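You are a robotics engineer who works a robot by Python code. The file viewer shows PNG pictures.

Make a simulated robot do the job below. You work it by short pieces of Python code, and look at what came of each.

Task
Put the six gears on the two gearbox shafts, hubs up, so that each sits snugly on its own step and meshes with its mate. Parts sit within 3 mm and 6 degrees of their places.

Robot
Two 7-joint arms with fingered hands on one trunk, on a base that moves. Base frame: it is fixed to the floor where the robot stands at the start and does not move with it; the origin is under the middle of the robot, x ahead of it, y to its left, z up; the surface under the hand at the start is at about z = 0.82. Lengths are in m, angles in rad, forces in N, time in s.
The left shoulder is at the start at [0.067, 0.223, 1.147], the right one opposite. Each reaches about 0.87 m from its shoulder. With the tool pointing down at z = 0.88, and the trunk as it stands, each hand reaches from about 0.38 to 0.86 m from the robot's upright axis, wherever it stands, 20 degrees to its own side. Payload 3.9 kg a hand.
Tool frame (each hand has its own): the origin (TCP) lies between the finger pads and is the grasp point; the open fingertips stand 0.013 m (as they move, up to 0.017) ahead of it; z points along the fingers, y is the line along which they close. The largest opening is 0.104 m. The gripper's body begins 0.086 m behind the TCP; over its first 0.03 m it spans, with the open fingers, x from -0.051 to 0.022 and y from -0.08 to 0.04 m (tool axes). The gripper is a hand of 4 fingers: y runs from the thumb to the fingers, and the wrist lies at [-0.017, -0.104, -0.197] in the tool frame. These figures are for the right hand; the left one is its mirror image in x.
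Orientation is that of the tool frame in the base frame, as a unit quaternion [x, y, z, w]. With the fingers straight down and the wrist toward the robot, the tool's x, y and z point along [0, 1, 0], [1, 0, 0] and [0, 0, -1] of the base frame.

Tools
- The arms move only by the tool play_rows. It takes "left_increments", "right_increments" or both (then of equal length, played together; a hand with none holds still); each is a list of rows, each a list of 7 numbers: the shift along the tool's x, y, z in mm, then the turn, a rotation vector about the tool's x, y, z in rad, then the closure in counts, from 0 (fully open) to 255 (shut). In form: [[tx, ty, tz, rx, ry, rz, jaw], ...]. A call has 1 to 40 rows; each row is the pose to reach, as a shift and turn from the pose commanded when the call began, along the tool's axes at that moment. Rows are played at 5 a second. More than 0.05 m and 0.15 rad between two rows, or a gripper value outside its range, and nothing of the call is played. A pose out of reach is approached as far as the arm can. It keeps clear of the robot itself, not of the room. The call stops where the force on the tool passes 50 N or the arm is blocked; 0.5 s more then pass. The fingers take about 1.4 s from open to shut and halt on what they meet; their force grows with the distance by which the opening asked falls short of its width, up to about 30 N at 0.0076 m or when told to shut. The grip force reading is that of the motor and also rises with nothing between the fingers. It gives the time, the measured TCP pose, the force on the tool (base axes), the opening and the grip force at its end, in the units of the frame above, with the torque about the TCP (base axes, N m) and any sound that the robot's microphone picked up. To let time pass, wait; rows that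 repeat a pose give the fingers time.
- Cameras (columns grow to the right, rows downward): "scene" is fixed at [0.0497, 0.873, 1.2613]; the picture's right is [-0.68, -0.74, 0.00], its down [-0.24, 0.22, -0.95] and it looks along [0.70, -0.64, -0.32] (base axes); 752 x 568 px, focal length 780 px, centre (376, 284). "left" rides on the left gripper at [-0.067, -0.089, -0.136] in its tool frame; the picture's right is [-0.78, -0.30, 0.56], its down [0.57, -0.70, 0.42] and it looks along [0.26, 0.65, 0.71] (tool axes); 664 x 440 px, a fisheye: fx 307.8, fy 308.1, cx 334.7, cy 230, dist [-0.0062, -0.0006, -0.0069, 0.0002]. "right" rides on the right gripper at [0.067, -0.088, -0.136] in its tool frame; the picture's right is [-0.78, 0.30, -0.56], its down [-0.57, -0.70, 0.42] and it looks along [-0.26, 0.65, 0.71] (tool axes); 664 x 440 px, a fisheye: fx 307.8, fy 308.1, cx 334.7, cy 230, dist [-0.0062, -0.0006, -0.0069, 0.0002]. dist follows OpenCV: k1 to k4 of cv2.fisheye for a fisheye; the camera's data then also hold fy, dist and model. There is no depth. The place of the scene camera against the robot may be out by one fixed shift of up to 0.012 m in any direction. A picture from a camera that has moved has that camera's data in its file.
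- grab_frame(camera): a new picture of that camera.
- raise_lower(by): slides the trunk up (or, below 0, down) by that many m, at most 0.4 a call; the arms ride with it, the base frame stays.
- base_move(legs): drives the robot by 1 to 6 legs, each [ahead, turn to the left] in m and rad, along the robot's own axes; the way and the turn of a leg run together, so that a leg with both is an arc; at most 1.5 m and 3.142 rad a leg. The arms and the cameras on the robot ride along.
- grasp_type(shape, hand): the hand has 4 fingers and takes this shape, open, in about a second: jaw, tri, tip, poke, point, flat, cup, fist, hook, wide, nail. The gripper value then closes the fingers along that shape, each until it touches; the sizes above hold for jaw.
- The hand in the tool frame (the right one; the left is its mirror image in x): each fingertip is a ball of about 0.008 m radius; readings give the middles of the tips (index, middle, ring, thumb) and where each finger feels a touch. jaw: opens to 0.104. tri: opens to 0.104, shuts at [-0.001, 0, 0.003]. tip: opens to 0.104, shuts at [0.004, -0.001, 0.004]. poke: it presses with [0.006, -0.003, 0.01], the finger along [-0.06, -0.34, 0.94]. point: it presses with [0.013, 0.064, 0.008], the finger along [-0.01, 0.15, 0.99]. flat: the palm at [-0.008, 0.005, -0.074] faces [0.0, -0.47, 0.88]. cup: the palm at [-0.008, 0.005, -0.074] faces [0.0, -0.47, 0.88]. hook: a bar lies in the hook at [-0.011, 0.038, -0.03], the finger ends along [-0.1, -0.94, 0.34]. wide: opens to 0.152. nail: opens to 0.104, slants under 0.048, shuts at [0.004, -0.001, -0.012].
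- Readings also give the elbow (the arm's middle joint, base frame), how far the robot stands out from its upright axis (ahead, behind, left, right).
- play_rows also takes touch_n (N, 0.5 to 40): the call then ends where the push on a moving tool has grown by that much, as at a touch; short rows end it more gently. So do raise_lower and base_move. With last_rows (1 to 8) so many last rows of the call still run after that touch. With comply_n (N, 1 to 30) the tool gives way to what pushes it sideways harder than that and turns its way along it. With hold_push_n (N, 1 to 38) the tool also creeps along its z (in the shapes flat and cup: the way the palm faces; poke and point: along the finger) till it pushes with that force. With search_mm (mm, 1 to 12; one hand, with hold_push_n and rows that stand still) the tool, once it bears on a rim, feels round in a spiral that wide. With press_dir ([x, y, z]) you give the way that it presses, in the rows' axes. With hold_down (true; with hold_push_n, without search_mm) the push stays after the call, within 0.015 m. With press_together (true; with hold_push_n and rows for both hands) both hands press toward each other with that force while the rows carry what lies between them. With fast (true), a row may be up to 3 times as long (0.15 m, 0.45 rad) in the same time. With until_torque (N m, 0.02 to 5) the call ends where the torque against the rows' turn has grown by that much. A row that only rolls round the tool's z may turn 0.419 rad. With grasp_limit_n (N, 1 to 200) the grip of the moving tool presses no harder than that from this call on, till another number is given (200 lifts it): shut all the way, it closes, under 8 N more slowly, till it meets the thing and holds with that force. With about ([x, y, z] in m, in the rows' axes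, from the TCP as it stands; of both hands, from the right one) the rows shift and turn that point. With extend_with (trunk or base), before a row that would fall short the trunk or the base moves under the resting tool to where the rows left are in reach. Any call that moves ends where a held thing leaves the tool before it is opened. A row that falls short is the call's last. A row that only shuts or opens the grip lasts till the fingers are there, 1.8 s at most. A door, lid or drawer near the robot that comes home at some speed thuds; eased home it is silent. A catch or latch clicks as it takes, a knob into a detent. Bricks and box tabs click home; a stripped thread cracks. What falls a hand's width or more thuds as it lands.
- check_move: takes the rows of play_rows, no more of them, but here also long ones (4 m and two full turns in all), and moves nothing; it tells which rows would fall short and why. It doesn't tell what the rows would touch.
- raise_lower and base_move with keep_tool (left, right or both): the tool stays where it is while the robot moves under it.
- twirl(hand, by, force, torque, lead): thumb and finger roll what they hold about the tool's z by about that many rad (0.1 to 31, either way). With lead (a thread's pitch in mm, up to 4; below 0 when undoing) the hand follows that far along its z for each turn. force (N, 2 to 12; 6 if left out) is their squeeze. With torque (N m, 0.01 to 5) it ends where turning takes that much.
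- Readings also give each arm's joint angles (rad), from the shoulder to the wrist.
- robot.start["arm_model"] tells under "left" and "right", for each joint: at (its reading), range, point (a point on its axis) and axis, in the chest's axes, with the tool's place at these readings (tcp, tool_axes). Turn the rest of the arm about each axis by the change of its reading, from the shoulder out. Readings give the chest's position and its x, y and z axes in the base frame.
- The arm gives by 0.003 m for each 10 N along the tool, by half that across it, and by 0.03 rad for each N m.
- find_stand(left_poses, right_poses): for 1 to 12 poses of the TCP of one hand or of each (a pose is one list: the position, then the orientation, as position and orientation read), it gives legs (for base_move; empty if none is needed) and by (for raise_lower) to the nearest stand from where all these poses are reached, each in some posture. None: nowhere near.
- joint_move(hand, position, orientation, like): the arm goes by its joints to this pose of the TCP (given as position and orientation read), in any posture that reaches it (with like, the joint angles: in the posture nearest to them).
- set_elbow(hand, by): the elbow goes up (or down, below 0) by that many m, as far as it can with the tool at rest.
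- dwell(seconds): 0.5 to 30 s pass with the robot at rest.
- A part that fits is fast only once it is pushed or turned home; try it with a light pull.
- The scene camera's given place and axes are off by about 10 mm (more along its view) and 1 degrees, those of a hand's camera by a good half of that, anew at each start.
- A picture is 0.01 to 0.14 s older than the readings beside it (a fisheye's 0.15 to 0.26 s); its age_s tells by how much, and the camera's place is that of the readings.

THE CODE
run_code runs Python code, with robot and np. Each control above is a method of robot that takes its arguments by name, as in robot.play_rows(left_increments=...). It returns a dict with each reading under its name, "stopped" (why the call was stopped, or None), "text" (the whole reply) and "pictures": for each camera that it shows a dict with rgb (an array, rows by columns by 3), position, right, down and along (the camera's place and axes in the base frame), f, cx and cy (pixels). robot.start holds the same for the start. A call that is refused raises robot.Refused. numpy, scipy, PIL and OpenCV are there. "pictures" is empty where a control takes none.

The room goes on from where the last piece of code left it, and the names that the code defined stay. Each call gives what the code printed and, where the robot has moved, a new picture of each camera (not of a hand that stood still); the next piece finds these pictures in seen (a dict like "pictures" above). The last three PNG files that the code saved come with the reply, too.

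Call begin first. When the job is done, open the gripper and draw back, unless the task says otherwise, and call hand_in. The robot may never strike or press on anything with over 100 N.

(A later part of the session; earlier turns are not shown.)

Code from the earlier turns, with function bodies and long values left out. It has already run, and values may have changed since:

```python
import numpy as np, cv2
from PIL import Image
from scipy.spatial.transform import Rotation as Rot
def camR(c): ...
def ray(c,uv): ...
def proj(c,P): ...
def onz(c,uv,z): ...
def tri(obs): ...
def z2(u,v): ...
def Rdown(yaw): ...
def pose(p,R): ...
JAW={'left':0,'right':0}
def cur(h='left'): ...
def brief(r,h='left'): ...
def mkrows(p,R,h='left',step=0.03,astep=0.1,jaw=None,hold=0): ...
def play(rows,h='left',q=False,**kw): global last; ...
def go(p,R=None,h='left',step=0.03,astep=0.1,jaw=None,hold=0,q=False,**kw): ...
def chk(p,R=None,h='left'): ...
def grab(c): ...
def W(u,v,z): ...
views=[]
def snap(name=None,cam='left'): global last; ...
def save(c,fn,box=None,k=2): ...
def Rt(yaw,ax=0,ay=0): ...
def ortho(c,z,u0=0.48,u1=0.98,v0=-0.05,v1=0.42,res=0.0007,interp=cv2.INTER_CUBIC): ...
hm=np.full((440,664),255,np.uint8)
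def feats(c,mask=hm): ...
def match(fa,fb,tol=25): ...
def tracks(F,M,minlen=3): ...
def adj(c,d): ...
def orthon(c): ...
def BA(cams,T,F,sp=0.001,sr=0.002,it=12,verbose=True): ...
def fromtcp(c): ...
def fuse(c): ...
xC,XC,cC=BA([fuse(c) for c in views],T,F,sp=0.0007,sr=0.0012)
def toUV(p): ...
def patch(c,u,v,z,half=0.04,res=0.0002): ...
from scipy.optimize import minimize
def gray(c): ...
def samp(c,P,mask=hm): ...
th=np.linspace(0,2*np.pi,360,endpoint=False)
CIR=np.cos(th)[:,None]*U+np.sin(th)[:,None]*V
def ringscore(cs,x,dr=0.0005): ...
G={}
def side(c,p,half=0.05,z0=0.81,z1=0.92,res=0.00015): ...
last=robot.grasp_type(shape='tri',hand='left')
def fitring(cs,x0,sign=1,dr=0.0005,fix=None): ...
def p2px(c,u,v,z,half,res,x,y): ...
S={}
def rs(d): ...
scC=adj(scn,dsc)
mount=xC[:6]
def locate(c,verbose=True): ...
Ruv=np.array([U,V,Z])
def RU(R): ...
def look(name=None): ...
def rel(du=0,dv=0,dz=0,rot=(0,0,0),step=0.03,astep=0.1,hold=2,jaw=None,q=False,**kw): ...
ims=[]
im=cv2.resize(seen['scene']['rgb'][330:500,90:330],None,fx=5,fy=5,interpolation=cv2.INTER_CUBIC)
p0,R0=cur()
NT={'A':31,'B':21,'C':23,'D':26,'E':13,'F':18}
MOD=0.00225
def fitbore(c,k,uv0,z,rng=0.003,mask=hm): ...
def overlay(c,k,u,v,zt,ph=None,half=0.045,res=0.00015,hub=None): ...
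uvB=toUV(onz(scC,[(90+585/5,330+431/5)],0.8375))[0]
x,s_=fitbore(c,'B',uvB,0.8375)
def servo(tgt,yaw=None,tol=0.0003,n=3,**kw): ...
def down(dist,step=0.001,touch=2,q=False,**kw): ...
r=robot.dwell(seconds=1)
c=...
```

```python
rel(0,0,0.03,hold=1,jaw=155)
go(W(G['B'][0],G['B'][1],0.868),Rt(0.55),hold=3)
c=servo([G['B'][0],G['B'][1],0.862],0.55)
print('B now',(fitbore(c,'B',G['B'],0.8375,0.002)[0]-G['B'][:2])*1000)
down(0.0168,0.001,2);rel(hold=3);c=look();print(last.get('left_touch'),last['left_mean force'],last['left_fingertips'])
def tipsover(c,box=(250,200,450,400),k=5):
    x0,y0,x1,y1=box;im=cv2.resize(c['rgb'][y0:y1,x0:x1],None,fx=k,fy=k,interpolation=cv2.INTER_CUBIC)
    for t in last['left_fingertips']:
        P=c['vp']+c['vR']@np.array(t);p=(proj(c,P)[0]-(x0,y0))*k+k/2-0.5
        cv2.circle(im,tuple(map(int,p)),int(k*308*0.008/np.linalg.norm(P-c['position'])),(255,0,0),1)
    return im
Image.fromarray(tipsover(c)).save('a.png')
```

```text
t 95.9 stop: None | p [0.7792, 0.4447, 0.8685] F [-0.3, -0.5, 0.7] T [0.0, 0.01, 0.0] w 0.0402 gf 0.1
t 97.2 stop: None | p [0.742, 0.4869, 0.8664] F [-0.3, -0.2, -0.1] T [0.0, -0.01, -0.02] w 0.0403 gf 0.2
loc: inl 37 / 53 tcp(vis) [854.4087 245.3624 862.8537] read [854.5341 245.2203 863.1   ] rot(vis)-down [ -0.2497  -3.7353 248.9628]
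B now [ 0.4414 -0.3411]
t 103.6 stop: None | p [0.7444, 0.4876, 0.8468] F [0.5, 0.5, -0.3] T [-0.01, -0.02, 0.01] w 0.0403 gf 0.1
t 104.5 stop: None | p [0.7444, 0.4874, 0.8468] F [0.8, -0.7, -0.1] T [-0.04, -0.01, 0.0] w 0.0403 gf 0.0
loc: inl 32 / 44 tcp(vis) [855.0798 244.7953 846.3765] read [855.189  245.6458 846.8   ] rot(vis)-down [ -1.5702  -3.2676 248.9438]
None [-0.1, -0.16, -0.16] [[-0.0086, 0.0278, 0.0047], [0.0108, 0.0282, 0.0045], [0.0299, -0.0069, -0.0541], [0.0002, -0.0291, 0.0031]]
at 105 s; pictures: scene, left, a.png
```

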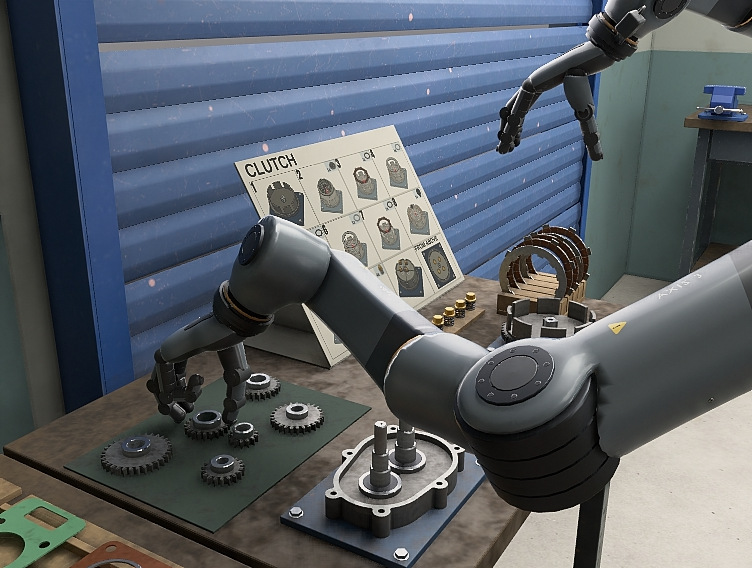

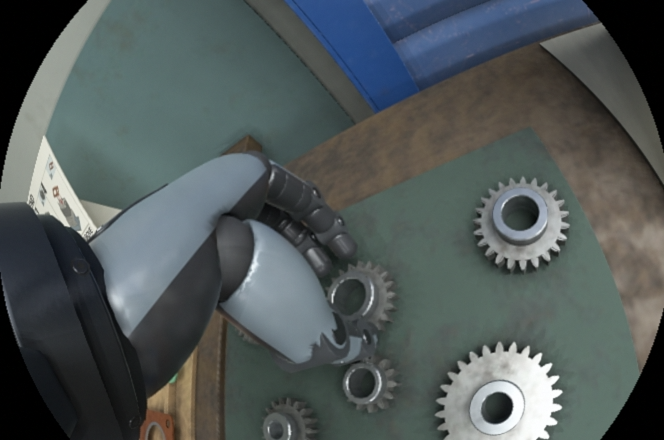

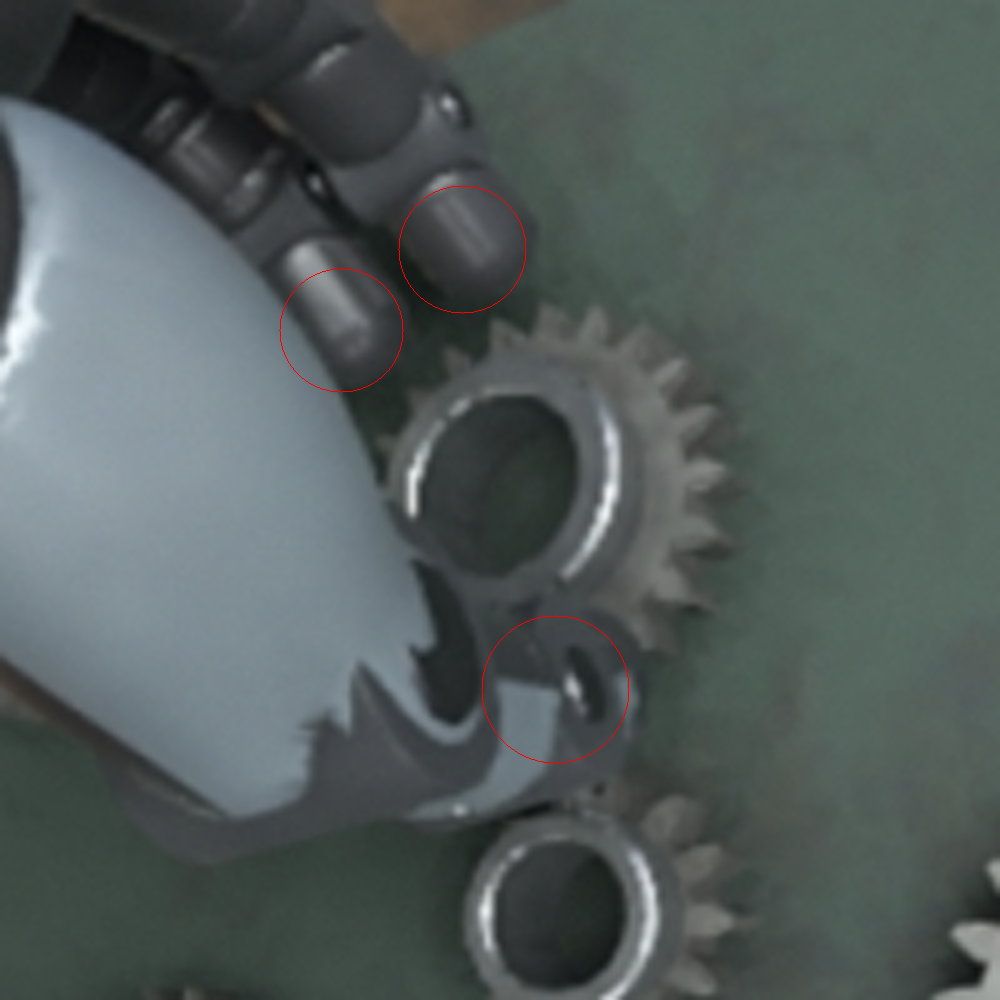

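```python
down(0.0035,0.0004,1.5);c=look();print(last.get('left_touch'),last['left_fingertips'])
print(robot.dwell(seconds=0.6)['left_mean force'])
```

```text
t 106.5 stop: None | p [0.7443, 0.4866, 0.8427] F [0.4, -0.2, 0.4] T [0.01, -0.01, -0.02] w 0.0403 gf 0.1
loc: inl 32 / 41 tcp(vis) [854.2334 245.1164 842.6013] read [854.8571 244.911  842.7   ] rot(vis)-down [ -1.0217  -4.0636 250.476 ]
None [[-0.0086, 0.0278, 0.0047], [0.0108, 0.0282, 0.0045], [0.0299, -0.0069, -0.0541], [0.0002, -0.0291, 0.0031]]
[-0.12, -0.05, 0.28]
at 107 s; pictures: scene, left
```

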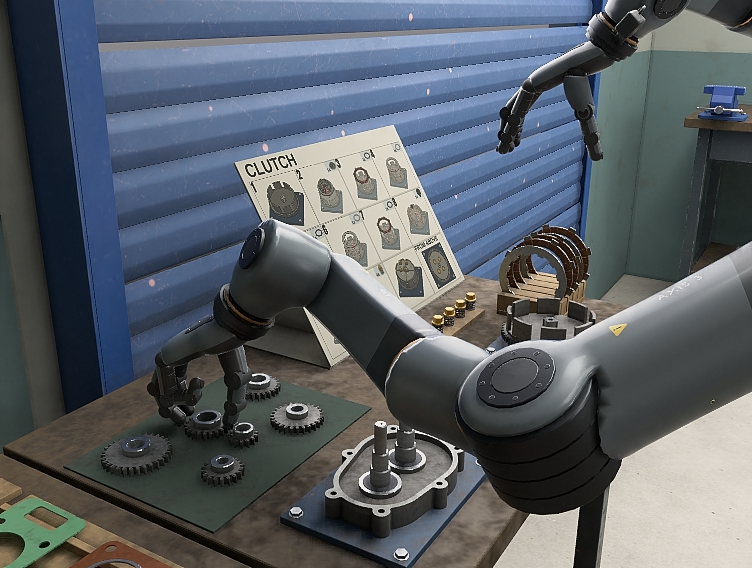

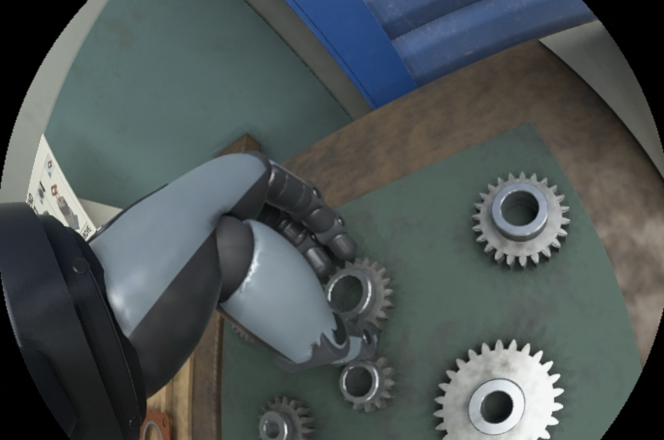

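```python
rel(0,0,0.0012,hold=1,q=True)
def jaw(j,n=3,**kw):
    play([[0,0,0,0,0,0,j]]*n,**kw);print('  tips',last['left_fingertips'],'touch',last.get('left_touch'),'mF',last.get('left_mean force'))
jaw(172,grasp_limit_n=6)
jaw(255,grasp_limit_n=6)
jaw(255,grasp_limit_n=12)
c=look()
x,s_=fitbore(c,'B',G['B'],0.8375,0.003);print(x,s_)
Image.fromarray(tipsover(c)).save('a.png')
Image.fromarray(overlay(c,'B',*x,0.8375,hub=0.016)).save('b.png')
```

```text
t 109.1 stop: None | p [0.7447, 0.4853, 0.8432] F [0.5, -0.5, 0.5] T [0.02, -0.02, -0.02] w 0.0355 gf 0.1
  tips [[-0.0094, 0.0251, 0.0044], [0.0109, 0.025, 0.0039], [0.0299, -0.0069, -0.0541], [-0.0003, -0.026, 0.0031]] touch [None, [0.0115, 0.0229, 0.012], None, None] mF [-0.1, -0.01, -0.04]
t 110.4 stop: None | p [0.7446, 0.4849, 0.8434] F [-0.2, -0.9, 1.0] T [0.03, -0.02, -0.03] w 0.0304 gf 3.9
  tips [[-0.0089, 0.0219, 0.0037], [0.0109, 0.025, 0.0039], [0.0297, -0.0072, -0.0589], [0.0001, -0.0242, 0.003]] touch [[-0.0097, 0.0231, 0.0126], [0.0106, 0.0235, 0.0121], None, [0.0007, -0.021, 0.0079]] mF [0.35, 0.15, 0.64]
t 111.2 stop: None | p [0.7447, 0.485, 0.8435] F [0.8, -0.4, 0.4] T [0.03, -0.05, 0.02] w 0.0296 gf 7.8
  tips [[-0.0089, 0.0219, 0.0037], [0.0109, 0.025, 0.0039], [0.0294, -0.0056, -0.0636], [0.0, -0.0224, 0.0031]] touch [[-0.0101, 0.0226, 0.0129], [0.011, 0.0228, 0.0118], None, [0.0008, -0.0233, 0.0097]] mF [0.37, -0.27, 1.13]
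loc: inl 38 / 48 tcp(vis) [854.4906 244.9535 843.92  ] read [854.7664 243.2643 843.5   ] rot(vis)-down [ -1.1918  -6.272  248.5124]
[0.8556 0.2442] 0.13740332776672337
at 111 s; pictures: scene, left, a.png, b.png
```

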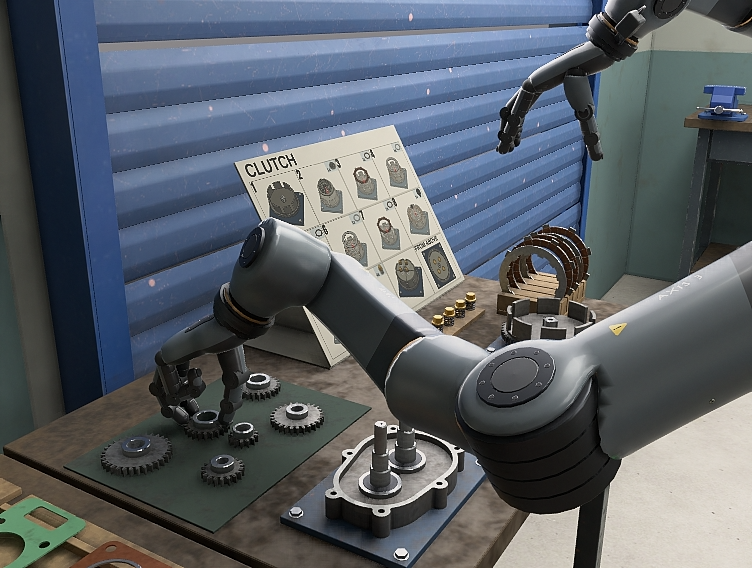

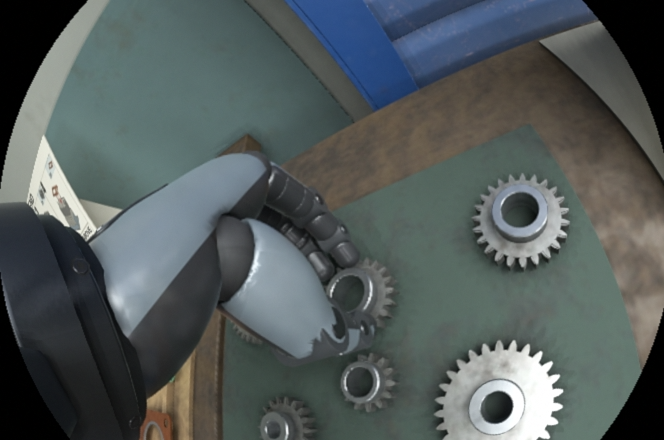

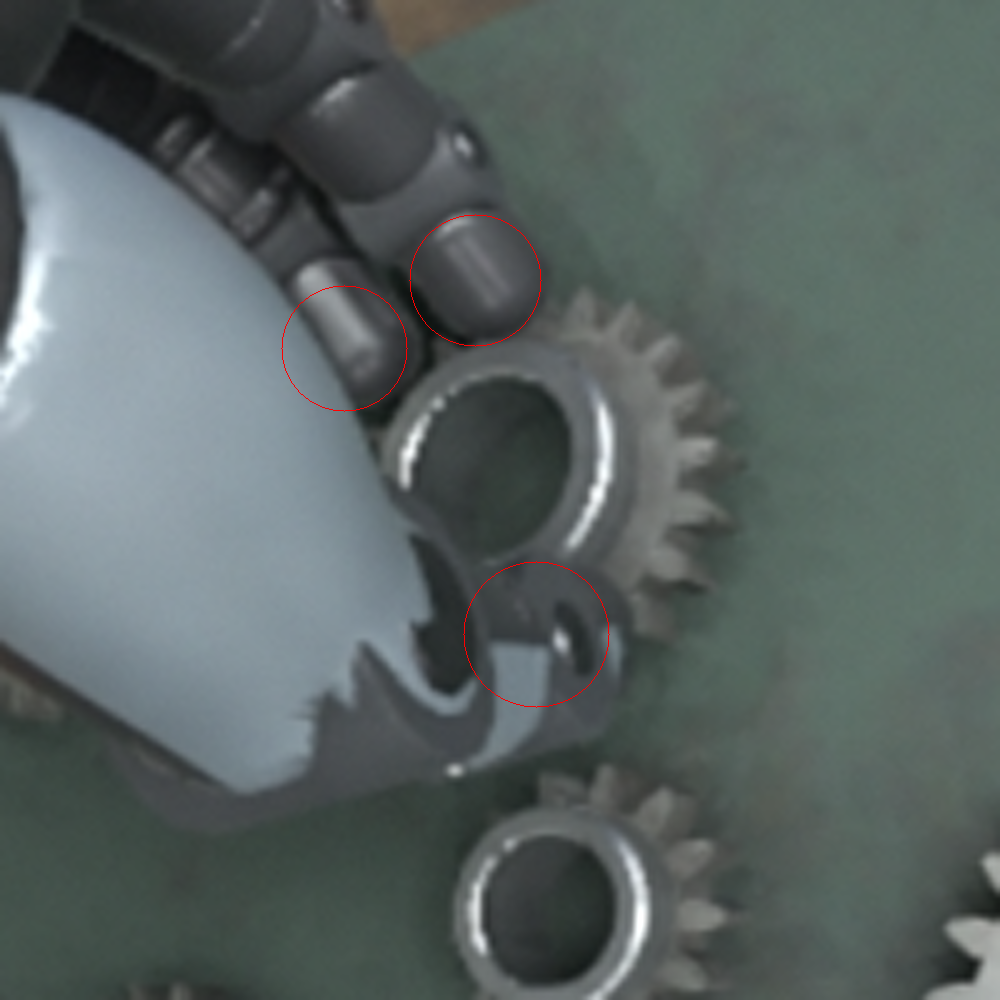

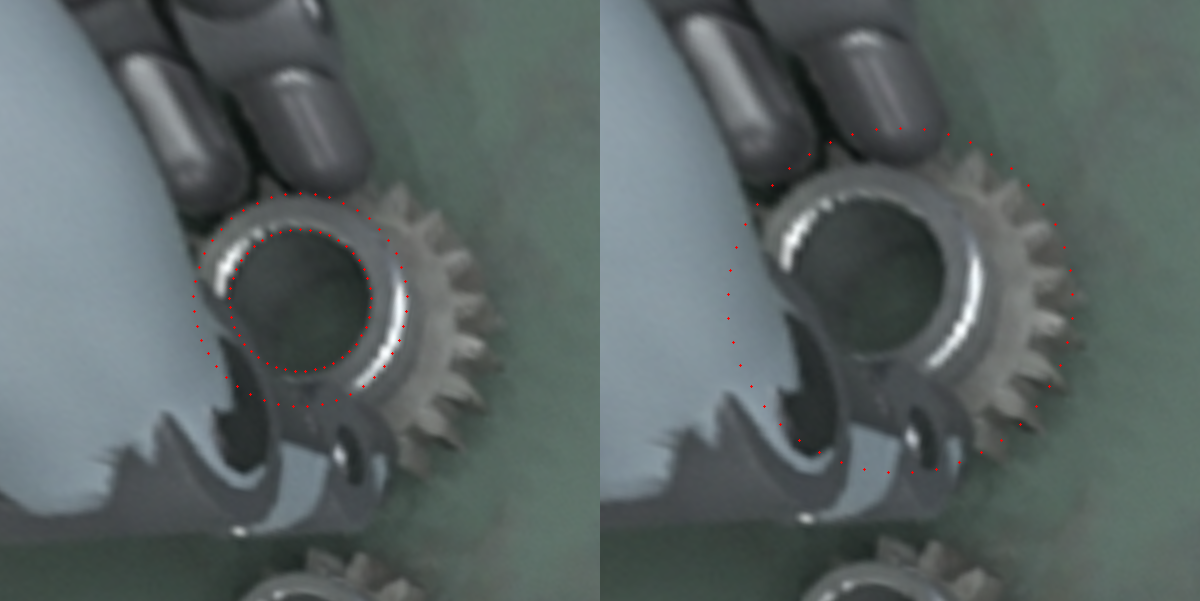

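```python
jaw(155)
rel(0,0,0.0013,hold=2,q=True)
jaw(170,grasp_limit_n=6)
jaw(255,grasp_limit_n=6)
jaw(255,grasp_limit_n=12)
c=look()
x,s_=fitbore(c,'B',G['B'],0.8375,0.003);print(x,s_)
Image.fromarray(overlay(c,'B',*x,0.8375,hub=0.016)).save('b.png')
```

```text
t 112.6 stop: None | p [0.7445, 0.4851, 0.8431] F [-0.2, -0.1, -0.3] T [-0.02, -0.05, 0.01] w 0.0407 gf 0.1
  tips [[-0.0082, 0.0279, 0.0043], [0.0106, 0.0276, 0.0042], [0.0299, -0.0069, -0.0535], [-0.0002, -0.0302, 0.0026]] touch None mF [0.24, 0.07, -0.04]
t 114.6 stop: None | p [0.7445, 0.4877, 0.8453] F [-0.2, -0.1, -0.5] T [0.02, 0.03, -0.02] w 0.0323 gf 0.0
  tips [[-0.009, 0.0249, 0.0041], [0.0109, 0.0252, 0.0042], [0.0299, -0.0069, -0.0535], [-0.0003, -0.0268, 0.0025]] touch None mF [-0.21, -0.09, -0.06]
t 115.9 stop: None | p [0.7443, 0.4874, 0.8455] F [-1.7, 0.3, 0.1] T [-0.01, 0.06, 0.04] w 0.024 gf 4.5
  tips [[-0.0088, 0.0192, 0.0044], [0.0109, 0.0186, 0.0041], [0.0295, -0.0072, -0.0585], [0.0002, -0.022, 0.0038]] touch [[-0.0055, 0.0144, 0.0045], [0.0084, 0.0128, 0.0049], None, [0.0015, -0.0161, 0.0047]] mF [-0.06, -0.25, 0.37]
t 117.0 stop: None | p [0.7447, 0.4858, 0.8481] F [0.1, -0.2, 6.4] T [-0.05, 0.09, -0.01] w 0.0219 gf 7.4
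  tips [[-0.0077, 0.0134, 0.0042], [0.0113, 0.0167, 0.0028], [0.0296, -0.0049, -0.0618], [-0.0003, -0.0153, 0.0011]] touch [[-0.0066, 0.012, 0.0089], [0.0076, 0.0141, 0.0115], None, [0.0013, -0.0158, 0.0102]] mF [-0.52, -0.4, 2.53]
loc: inl 34 / 49 tcp(vis) [855.0528 244.4933 849.0614] read [855.0028 244.0286 848.1   ] rot(vis)-down [ -2.4371  -8.7154 247.7213]
[0.8552 0.2441] 0.1044824852410058
at 117 s; pictures: scene, left, b.png
```

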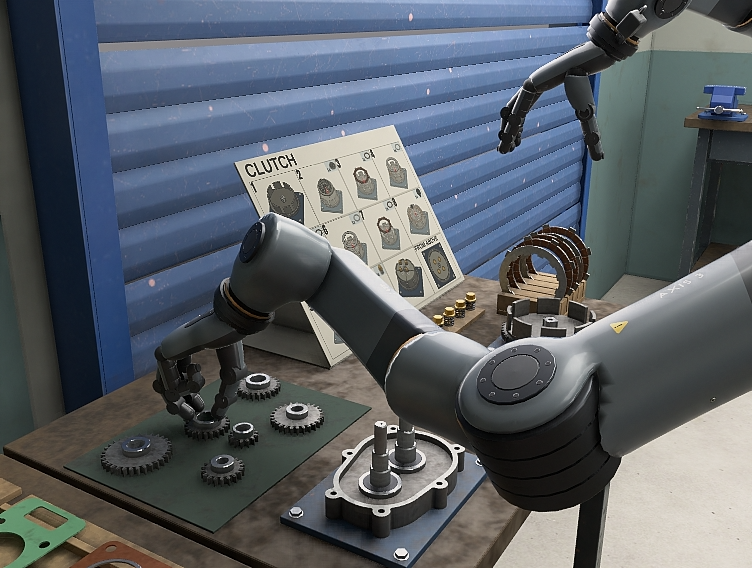

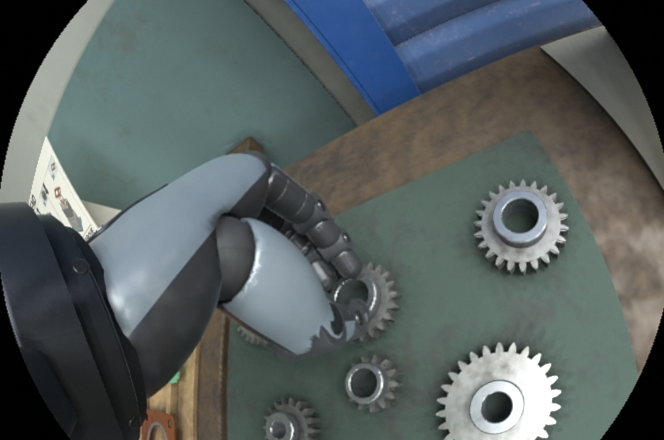

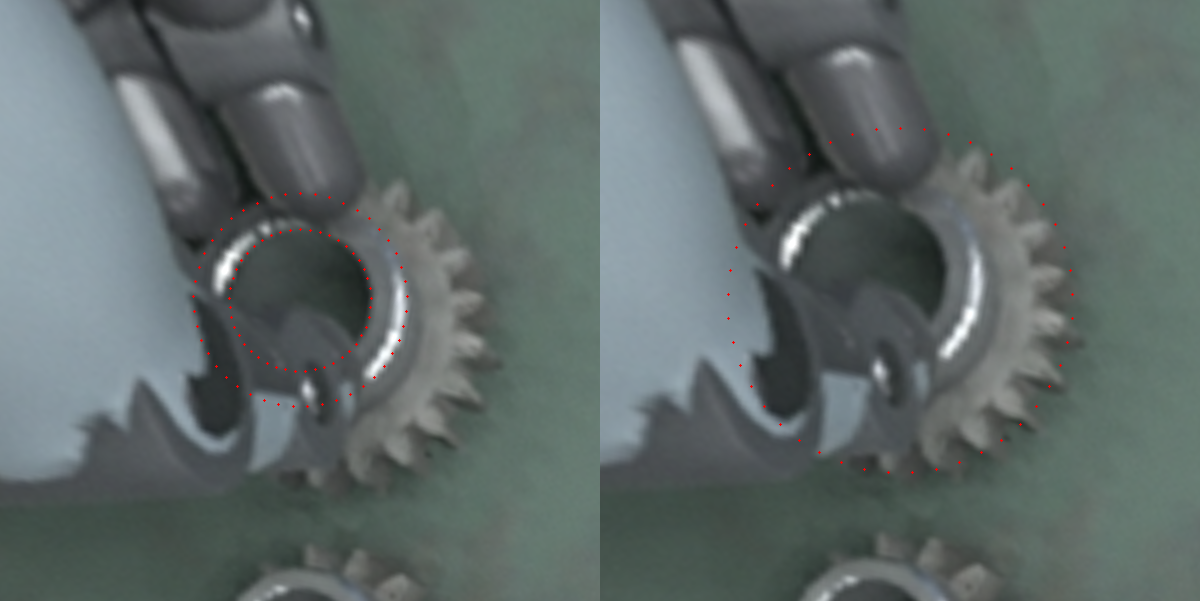

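```python
jaw(150)
rel(0,0,0.025,hold=1,jaw=112)
go(W(G['B'][0],G['B'][1],0.868),Rt(-0.4),hold=3)
c=look();x,s_=fitbore(c,'B',G['B'],0.8375,0.003);print(x,s_)
G['B'][:2]=x
c=servo([G['B'][0],G['B'][1],0.855],-0.4)
print(last['left_elbow'],last['left_joint angles'],last['left_fingertips'])
im=patch(cC[8],0.613,0.245,0.8495,0.09,0.0002).copy()
for k in S:
    for r_ in (0.03,0.04,0.05): cv2.circle(im,(int((0.245+0.09-S[k][1])/0.0002),int((0.613+0.09-S[k][0])/0.0002)),int(r_/0.0002),(255,0,0),1)
Image.fromarray(im).save('a.png')
```

```text
t 119.3 stop: None | p [0.7451, 0.4862, 0.8484] F [-0.1, 0.1, -0.8] T [0.03, 0.0, -0.02] w 0.0433 gf 0.1
  tips [[-0.0094, 0.0288, 0.003], [0.0103, 0.0295, 0.0042], [0.0297, -0.007, -0.0536], [-0.0008, -0.0299, 0.0021]] touch None mF [-0.1, 0.01, 0.23]
t 120.2 stop: None | p [0.7429, 0.4862, 0.8687] F [0.6, 0.0, 0.0] T [0.0, -0.02, 0.04] w 0.0569 gf 0.1
t 122.8 stop: None | p [0.7459, 0.4866, 0.8698] F [1.1, -0.1, 0.3] T [0.02, 0.04, 0.0] w 0.0574 gf 0.0
loc: inl 80 / 99 tcp(vis) [856.7826 245.1871 869.026 ] read [856.3856 244.4382 869.8   ] rot(vis)-down [   4.6676    1.5091 -699.6617]
[0.8551 0.2444] 0.28583328713512846
loc: inl 82 / 103 tcp(vis) [855.3608 244.5544 854.8373] read [854.2227 243.5371 855.    ] rot(vis)-down [   3.287     1.3178 -698.1118]
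[0.3032, 0.5069, 1.049] [0.846, 0.855, -0.695, 1.323, 1.307, -1.025, -0.281] [[-0.0099, 0.0367, 0.0046], [0.0109, 0.0367, 0.0043], [0.0297, -0.007, -0.0536], [-0.0003, -0.0378, 0.0038]]
at 126 s; pictures: scene, left, a.png
```

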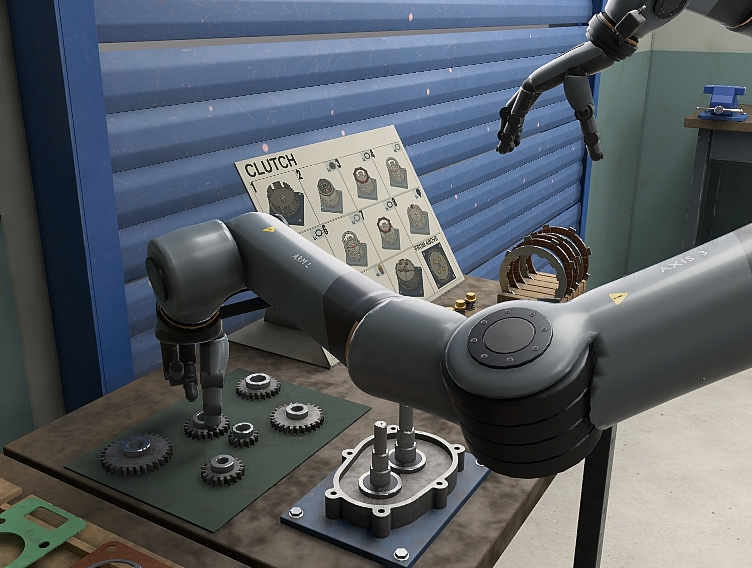

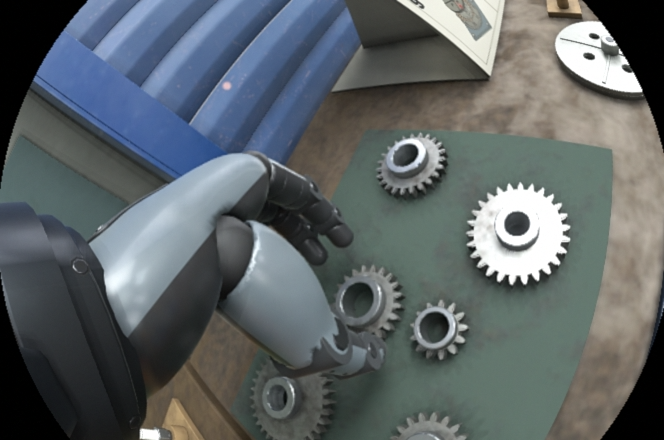

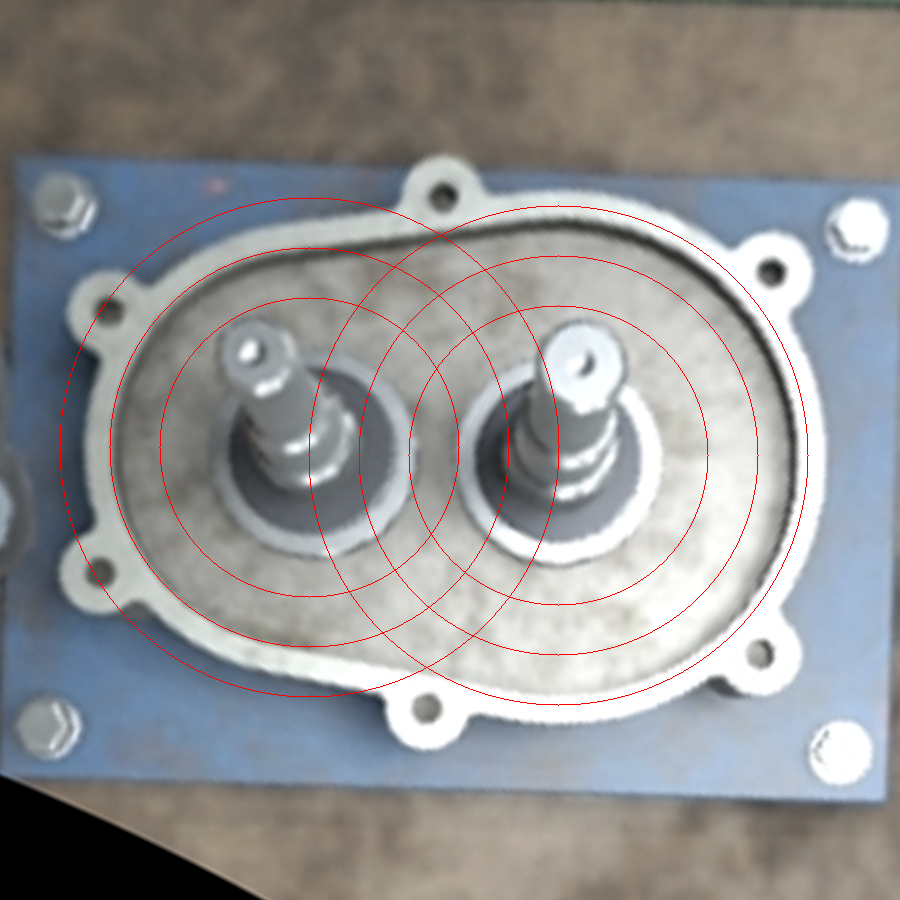

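```python
down(0.014,0.002,2);down(0.007,0.0005,1.5);c=look();print(last.get('left_touch'))
jaw(255,n=4,grasp_limit_n=5)
c=look()
x,s_=fitbore(c,'B',G['B'],0.8375,0.003);print(x,s_)
Image.fromarray(overlay(c,'B',*x,0.8375,hub=0.016)).save('b.png')
```

```text
t 127.2 stop: None | p [0.7443, 0.4861, 0.8406] F [-0.3, -0.1, -0.2] T [0.03, -0.05, -0.01] w 0.0574 gf 0.2
t 130.3 stop: stopped in row 13 (left hand): the force on the tool changed by as much as was asked; the commanded pose now lies on the row's line, as far along as the tool got | p [0.7452, 0.4863, 0.8366] F [-0.7, -0.8, 0.6] T [0.02, -0.02, -0.03] w 0.0573 gf 0.2
loc: inl 66 / 91 tcp(vis) [855.5999 244.5874 835.9655] read [855.6282 244.3585 836.6   ] rot(vis)-down [   4.695    -0.8084 -697.5662]
[None, [0.0103, 0.0358, 0.0126], None, None]
t 132.0 stop: None | p [0.7437, 0.4863, 0.8367] F [0.4, 0.3, 2.0] T [0.02, -0.01, 0.01] w 0.0426 gf 5.0
  tips [[-0.0089, 0.0287, 0.004], [0.0107, 0.0272, 0.0049], [0.0296, -0.0071, -0.0599], [-0.0004, -0.0337, 0.0028]] touch [[-0.01, 0.0227, 0.005], [0.0101, 0.0218, 0.0046], None, [0.0009, -0.0268, 0.0054]] mF [-0.11, 0.13, 0.51]
loc: inl 69 / 94 tcp(vis) [854.8572 245.0455 836.3597] read [854.1952 244.8018 836.7   ] rot(vis)-down [   4.5484    1.656  -697.8364]
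[0.8539 0.2446] 0.1876326618587595
at 132 s; pictures: scene, left, b.png
```

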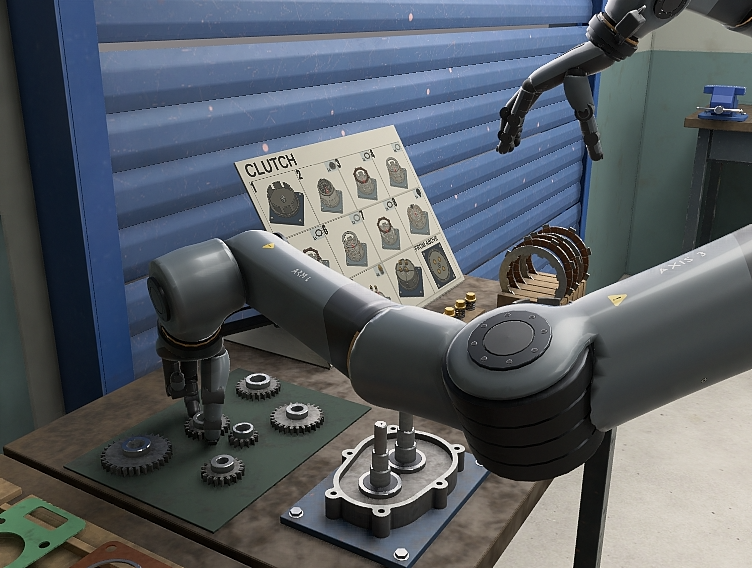

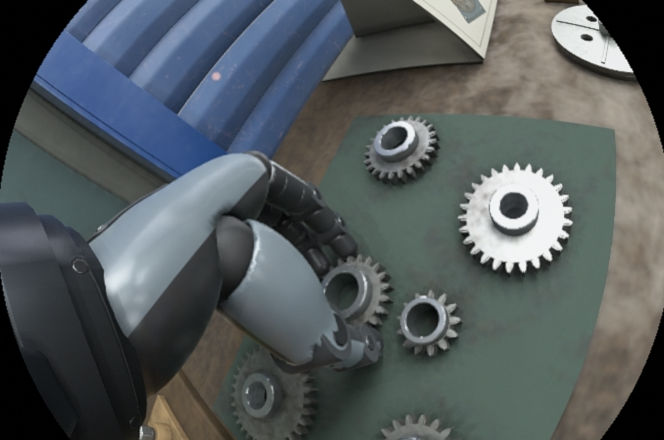

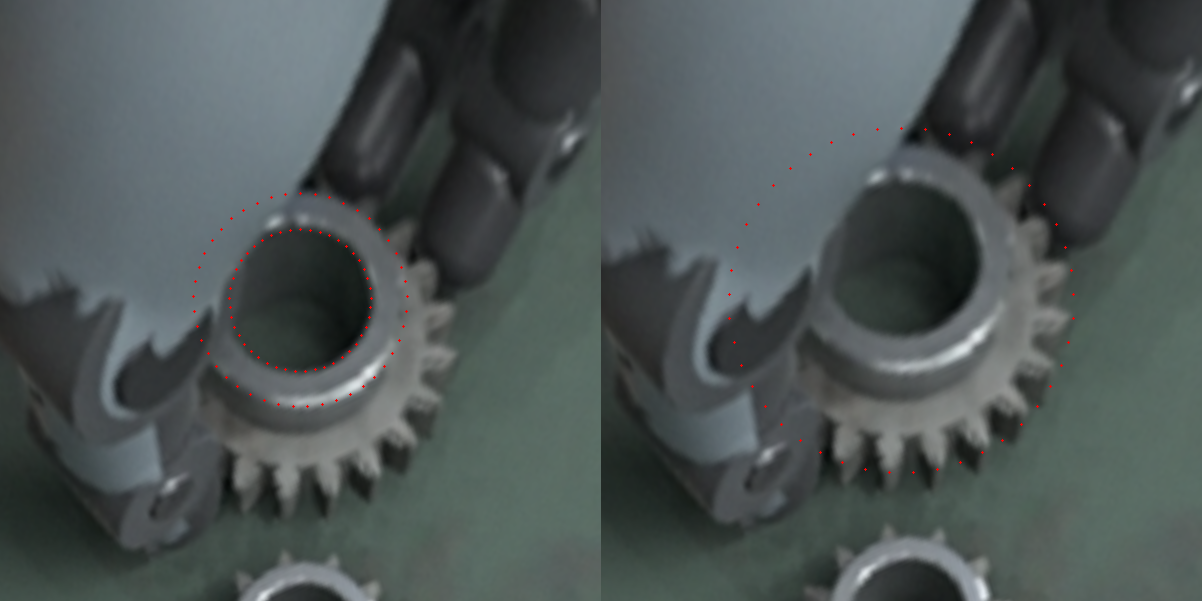

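```python
jaw(255,n=4,grasp_limit_n=9)
cg=look()
x,s_=fitbore(cg,'B',G['B'],0.8375,0.003);print(x,s_)
rel(0,0,0.008,step=0.002,hold=5);print(last['left_fingertips'],last.get('left_touch'),last['left_mean force'])
c=look()
def crop(c,box=(300,235,420,345),k=5):
    x0,y0,x1,y1=box;return cv2.resize(c['rgb'][y0:y1,x0:x1],None,fx=k,fy=k,interpolation=cv2.INTER_CUBIC)
Image.fromarray(np.hstack([crop(cg),crop(c)])).save('a.png')
```

```text
t 132.9 stop: None | p [0.7438, 0.4862, 0.8367] F [0.3, 1.4, 0.2] T [-0.01, 0.03, -0.01] w 0.0421 gf 8.7
  tips [[-0.0089, 0.0287, 0.004], [0.0107, 0.0272, 0.0049], [0.0298, -0.0054, -0.0629], [0.0012, -0.0329, 0.003]] touch [[-0.0093, 0.0218, 0.0044], [0.01, 0.0221, 0.0049], None, [-0.0004, -0.0276, 0.0053]] mF [0.16, 0.62, 1.31]
loc: inl 68 / 88 tcp(vis) [855.0054 245.0829 836.5496] read [854.2612 244.6767 836.7   ] rot(vis)-down [   4.7855    2.7367 -698.3725]
[0.854  0.2447] 0.19015919233161138
t 135.0 stop: None | p [0.7444, 0.4849, 0.8445] F [-0.4, 0.0, -1.6] T [0.0, -0.01, -0.04] w 0.031 gf 9.2
[[-0.0089, 0.0205, 0.0039], [0.011, 0.022, 0.0042], [0.0302, -0.0037, -0.0641], [-0.0003, -0.0249, 0.0014]] [[-0.009, 0.0216, 0.0125], [0.0111, 0.02, 0.0122], None, [0.0022, -0.0255, 0.009]] [-0.1, 0.13, -1.11]
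loc: inl 75 / 98 tcp(vis) [854.9169 244.5603 843.5379] read [854.4502 243.2574 844.5   ] rot(vis)-down [   3.9266    1.4141 -697.8784]
at 135 s; pictures: scene, left, a.png
```

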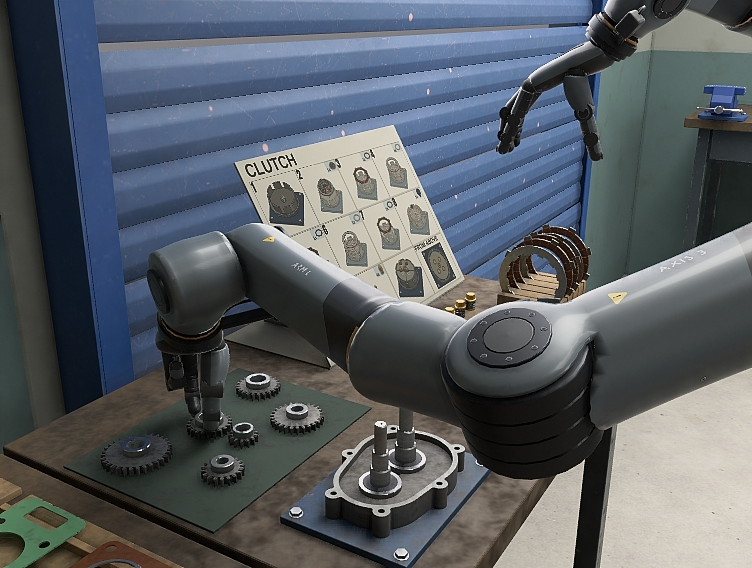

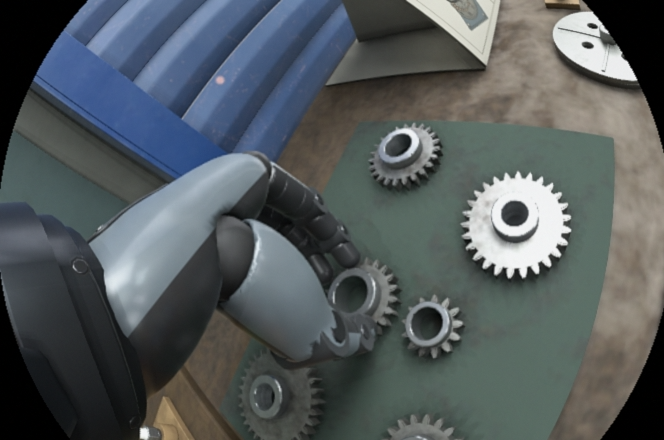

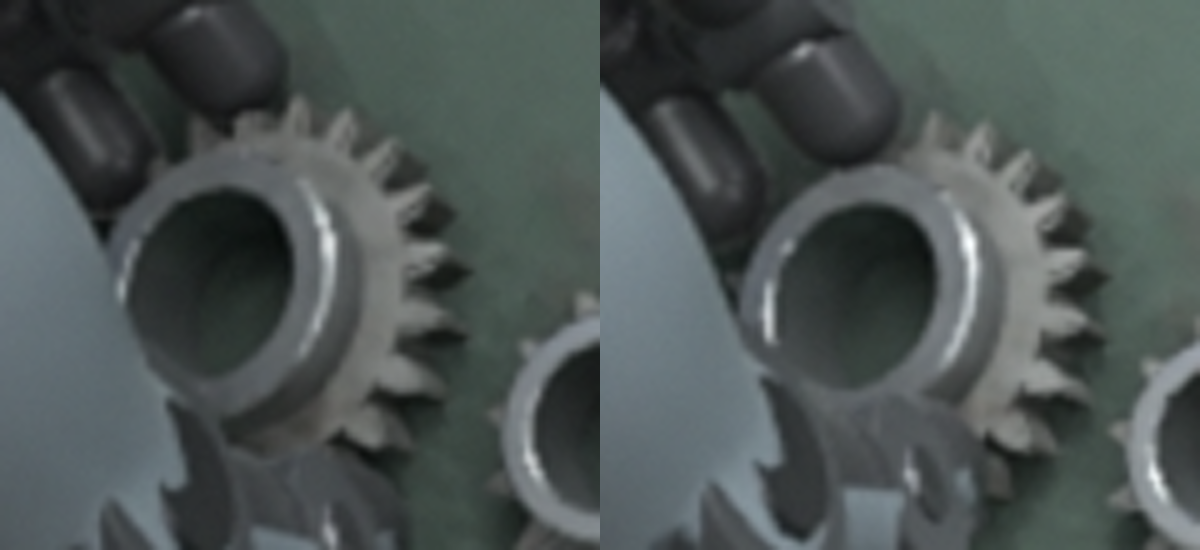

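```python
last=robot.dwell(seconds=2);print(last['left_mean force'],last['left_fingertips'],last.get('left_touch'),last['left_grasp_force'],last['left_grip_width'])
c=look()
x,s_=fitbore(c,'B',G['B'],0.8375,0.003);print(x,s_)
Image.fromarray(overlay(c,'B',*x,0.8375,hub=0.016)).save('b.png')
save(grab('scene'),'a.png',(150,370,280,460),8)
```

```text
[0.14, 0.07, -0.92] [[-0.0089, 0.0205, 0.0039], [0.011, 0.022, 0.0042], [0.0302, -0.0037, -0.0641], [-0.0003, -0.0249, 0.0014]] [[-0.0086, 0.0224, 0.0122], [0.0105, 0.0198, 0.0123], None, [0.0024, -0.025, 0.0084]] 8.6 0.031
loc: inl 79 / 103 tcp(vis) [854.9584 244.4442 843.5283] read [854.5458 243.2279 844.4   ] rot(vis)-down [   4.1198    1.2246 -697.7943]
[0.8526 0.2431] 0.21025494109235834
at 137 s; pictures: scene, b.png, a.png
```

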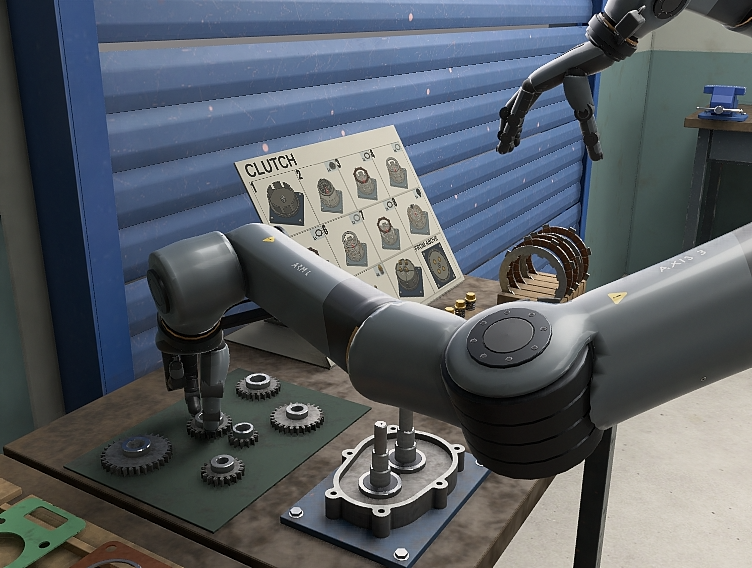

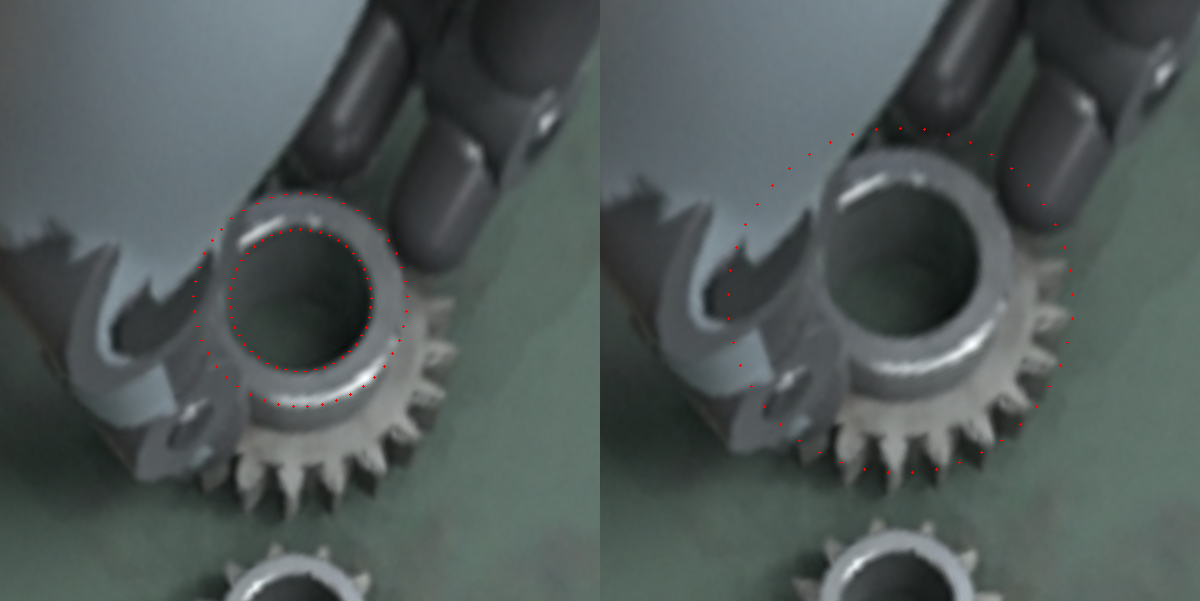

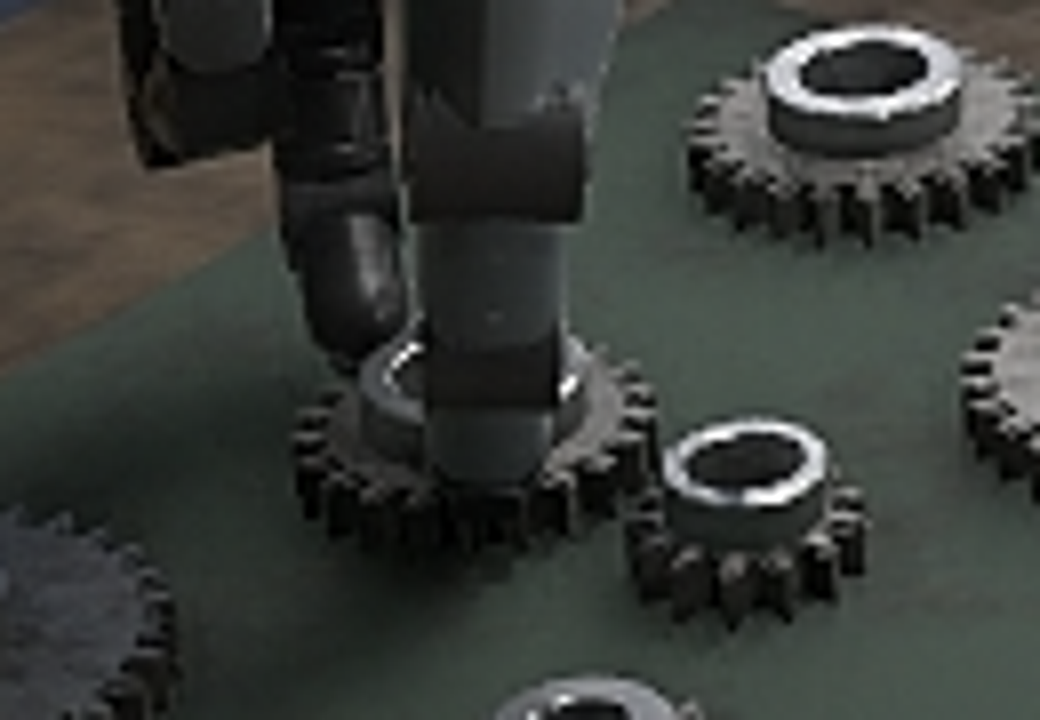

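```python
c1=c
for i in range(2):
    rel(0,0,0.002,step=0.0005,hold=6,q=True);print(last['left_mean force'],last['left_fingertips'],last.get('left_touch'),last['left_grasp_force'],last['left_grip_width'])
    c=look();print(fitbore(c,'B',G['B'],0.8375,0.005))
Image.fromarray(np.hstack([crop(c1),crop(c)])).save('a.png')
```

```text
[-0.03, 0.06, -1.17] [[-0.0089, 0.0205, 0.0039], [0.011, 0.022, 0.0042], [0.0302, -0.0037, -0.0641], [-0.0003, -0.0249, 0.0014]] [[-0.0088, 0.0222, 0.0115], [0.0106, 0.0205, 0.0123], None, [0.0023, -0.0249, 0.0088]] 9.1 0.031
loc: inl 75 / 105 tcp(vis) [855.6881 244.9242 845.4897] read [854.3842 243.3825 844.2   ] rot(vis)-down [   4.0083    0.5325 -697.5726]
(array([0.8548, 0.2432]), np.float64(0.2053106238558494))
[-0.05, 0.0, -1.46] [[-0.0089, 0.0205, 0.0039], [0.011, 0.022, 0.0042], [0.0302, -0.0037, -0.0641], [-0.0003, -0.0249, 0.0014]] [[-0.0094, 0.0217, 0.012], [0.0116, 0.0193, 0.0123], None, [0.0018, -0.0245, 0.0093]] 9.1 0.031
loc: inl 57 / 86 tcp(vis) [855.4313 244.6652 847.3394] read [855.9788 242.7846 847.1   ] rot(vis)-down [   4.0315    1.524  -697.9685]
(array([0.8558, 0.2428]), np.float64(0.20694586146567626))
at 142 s; pictures: scene, left, a.png
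```

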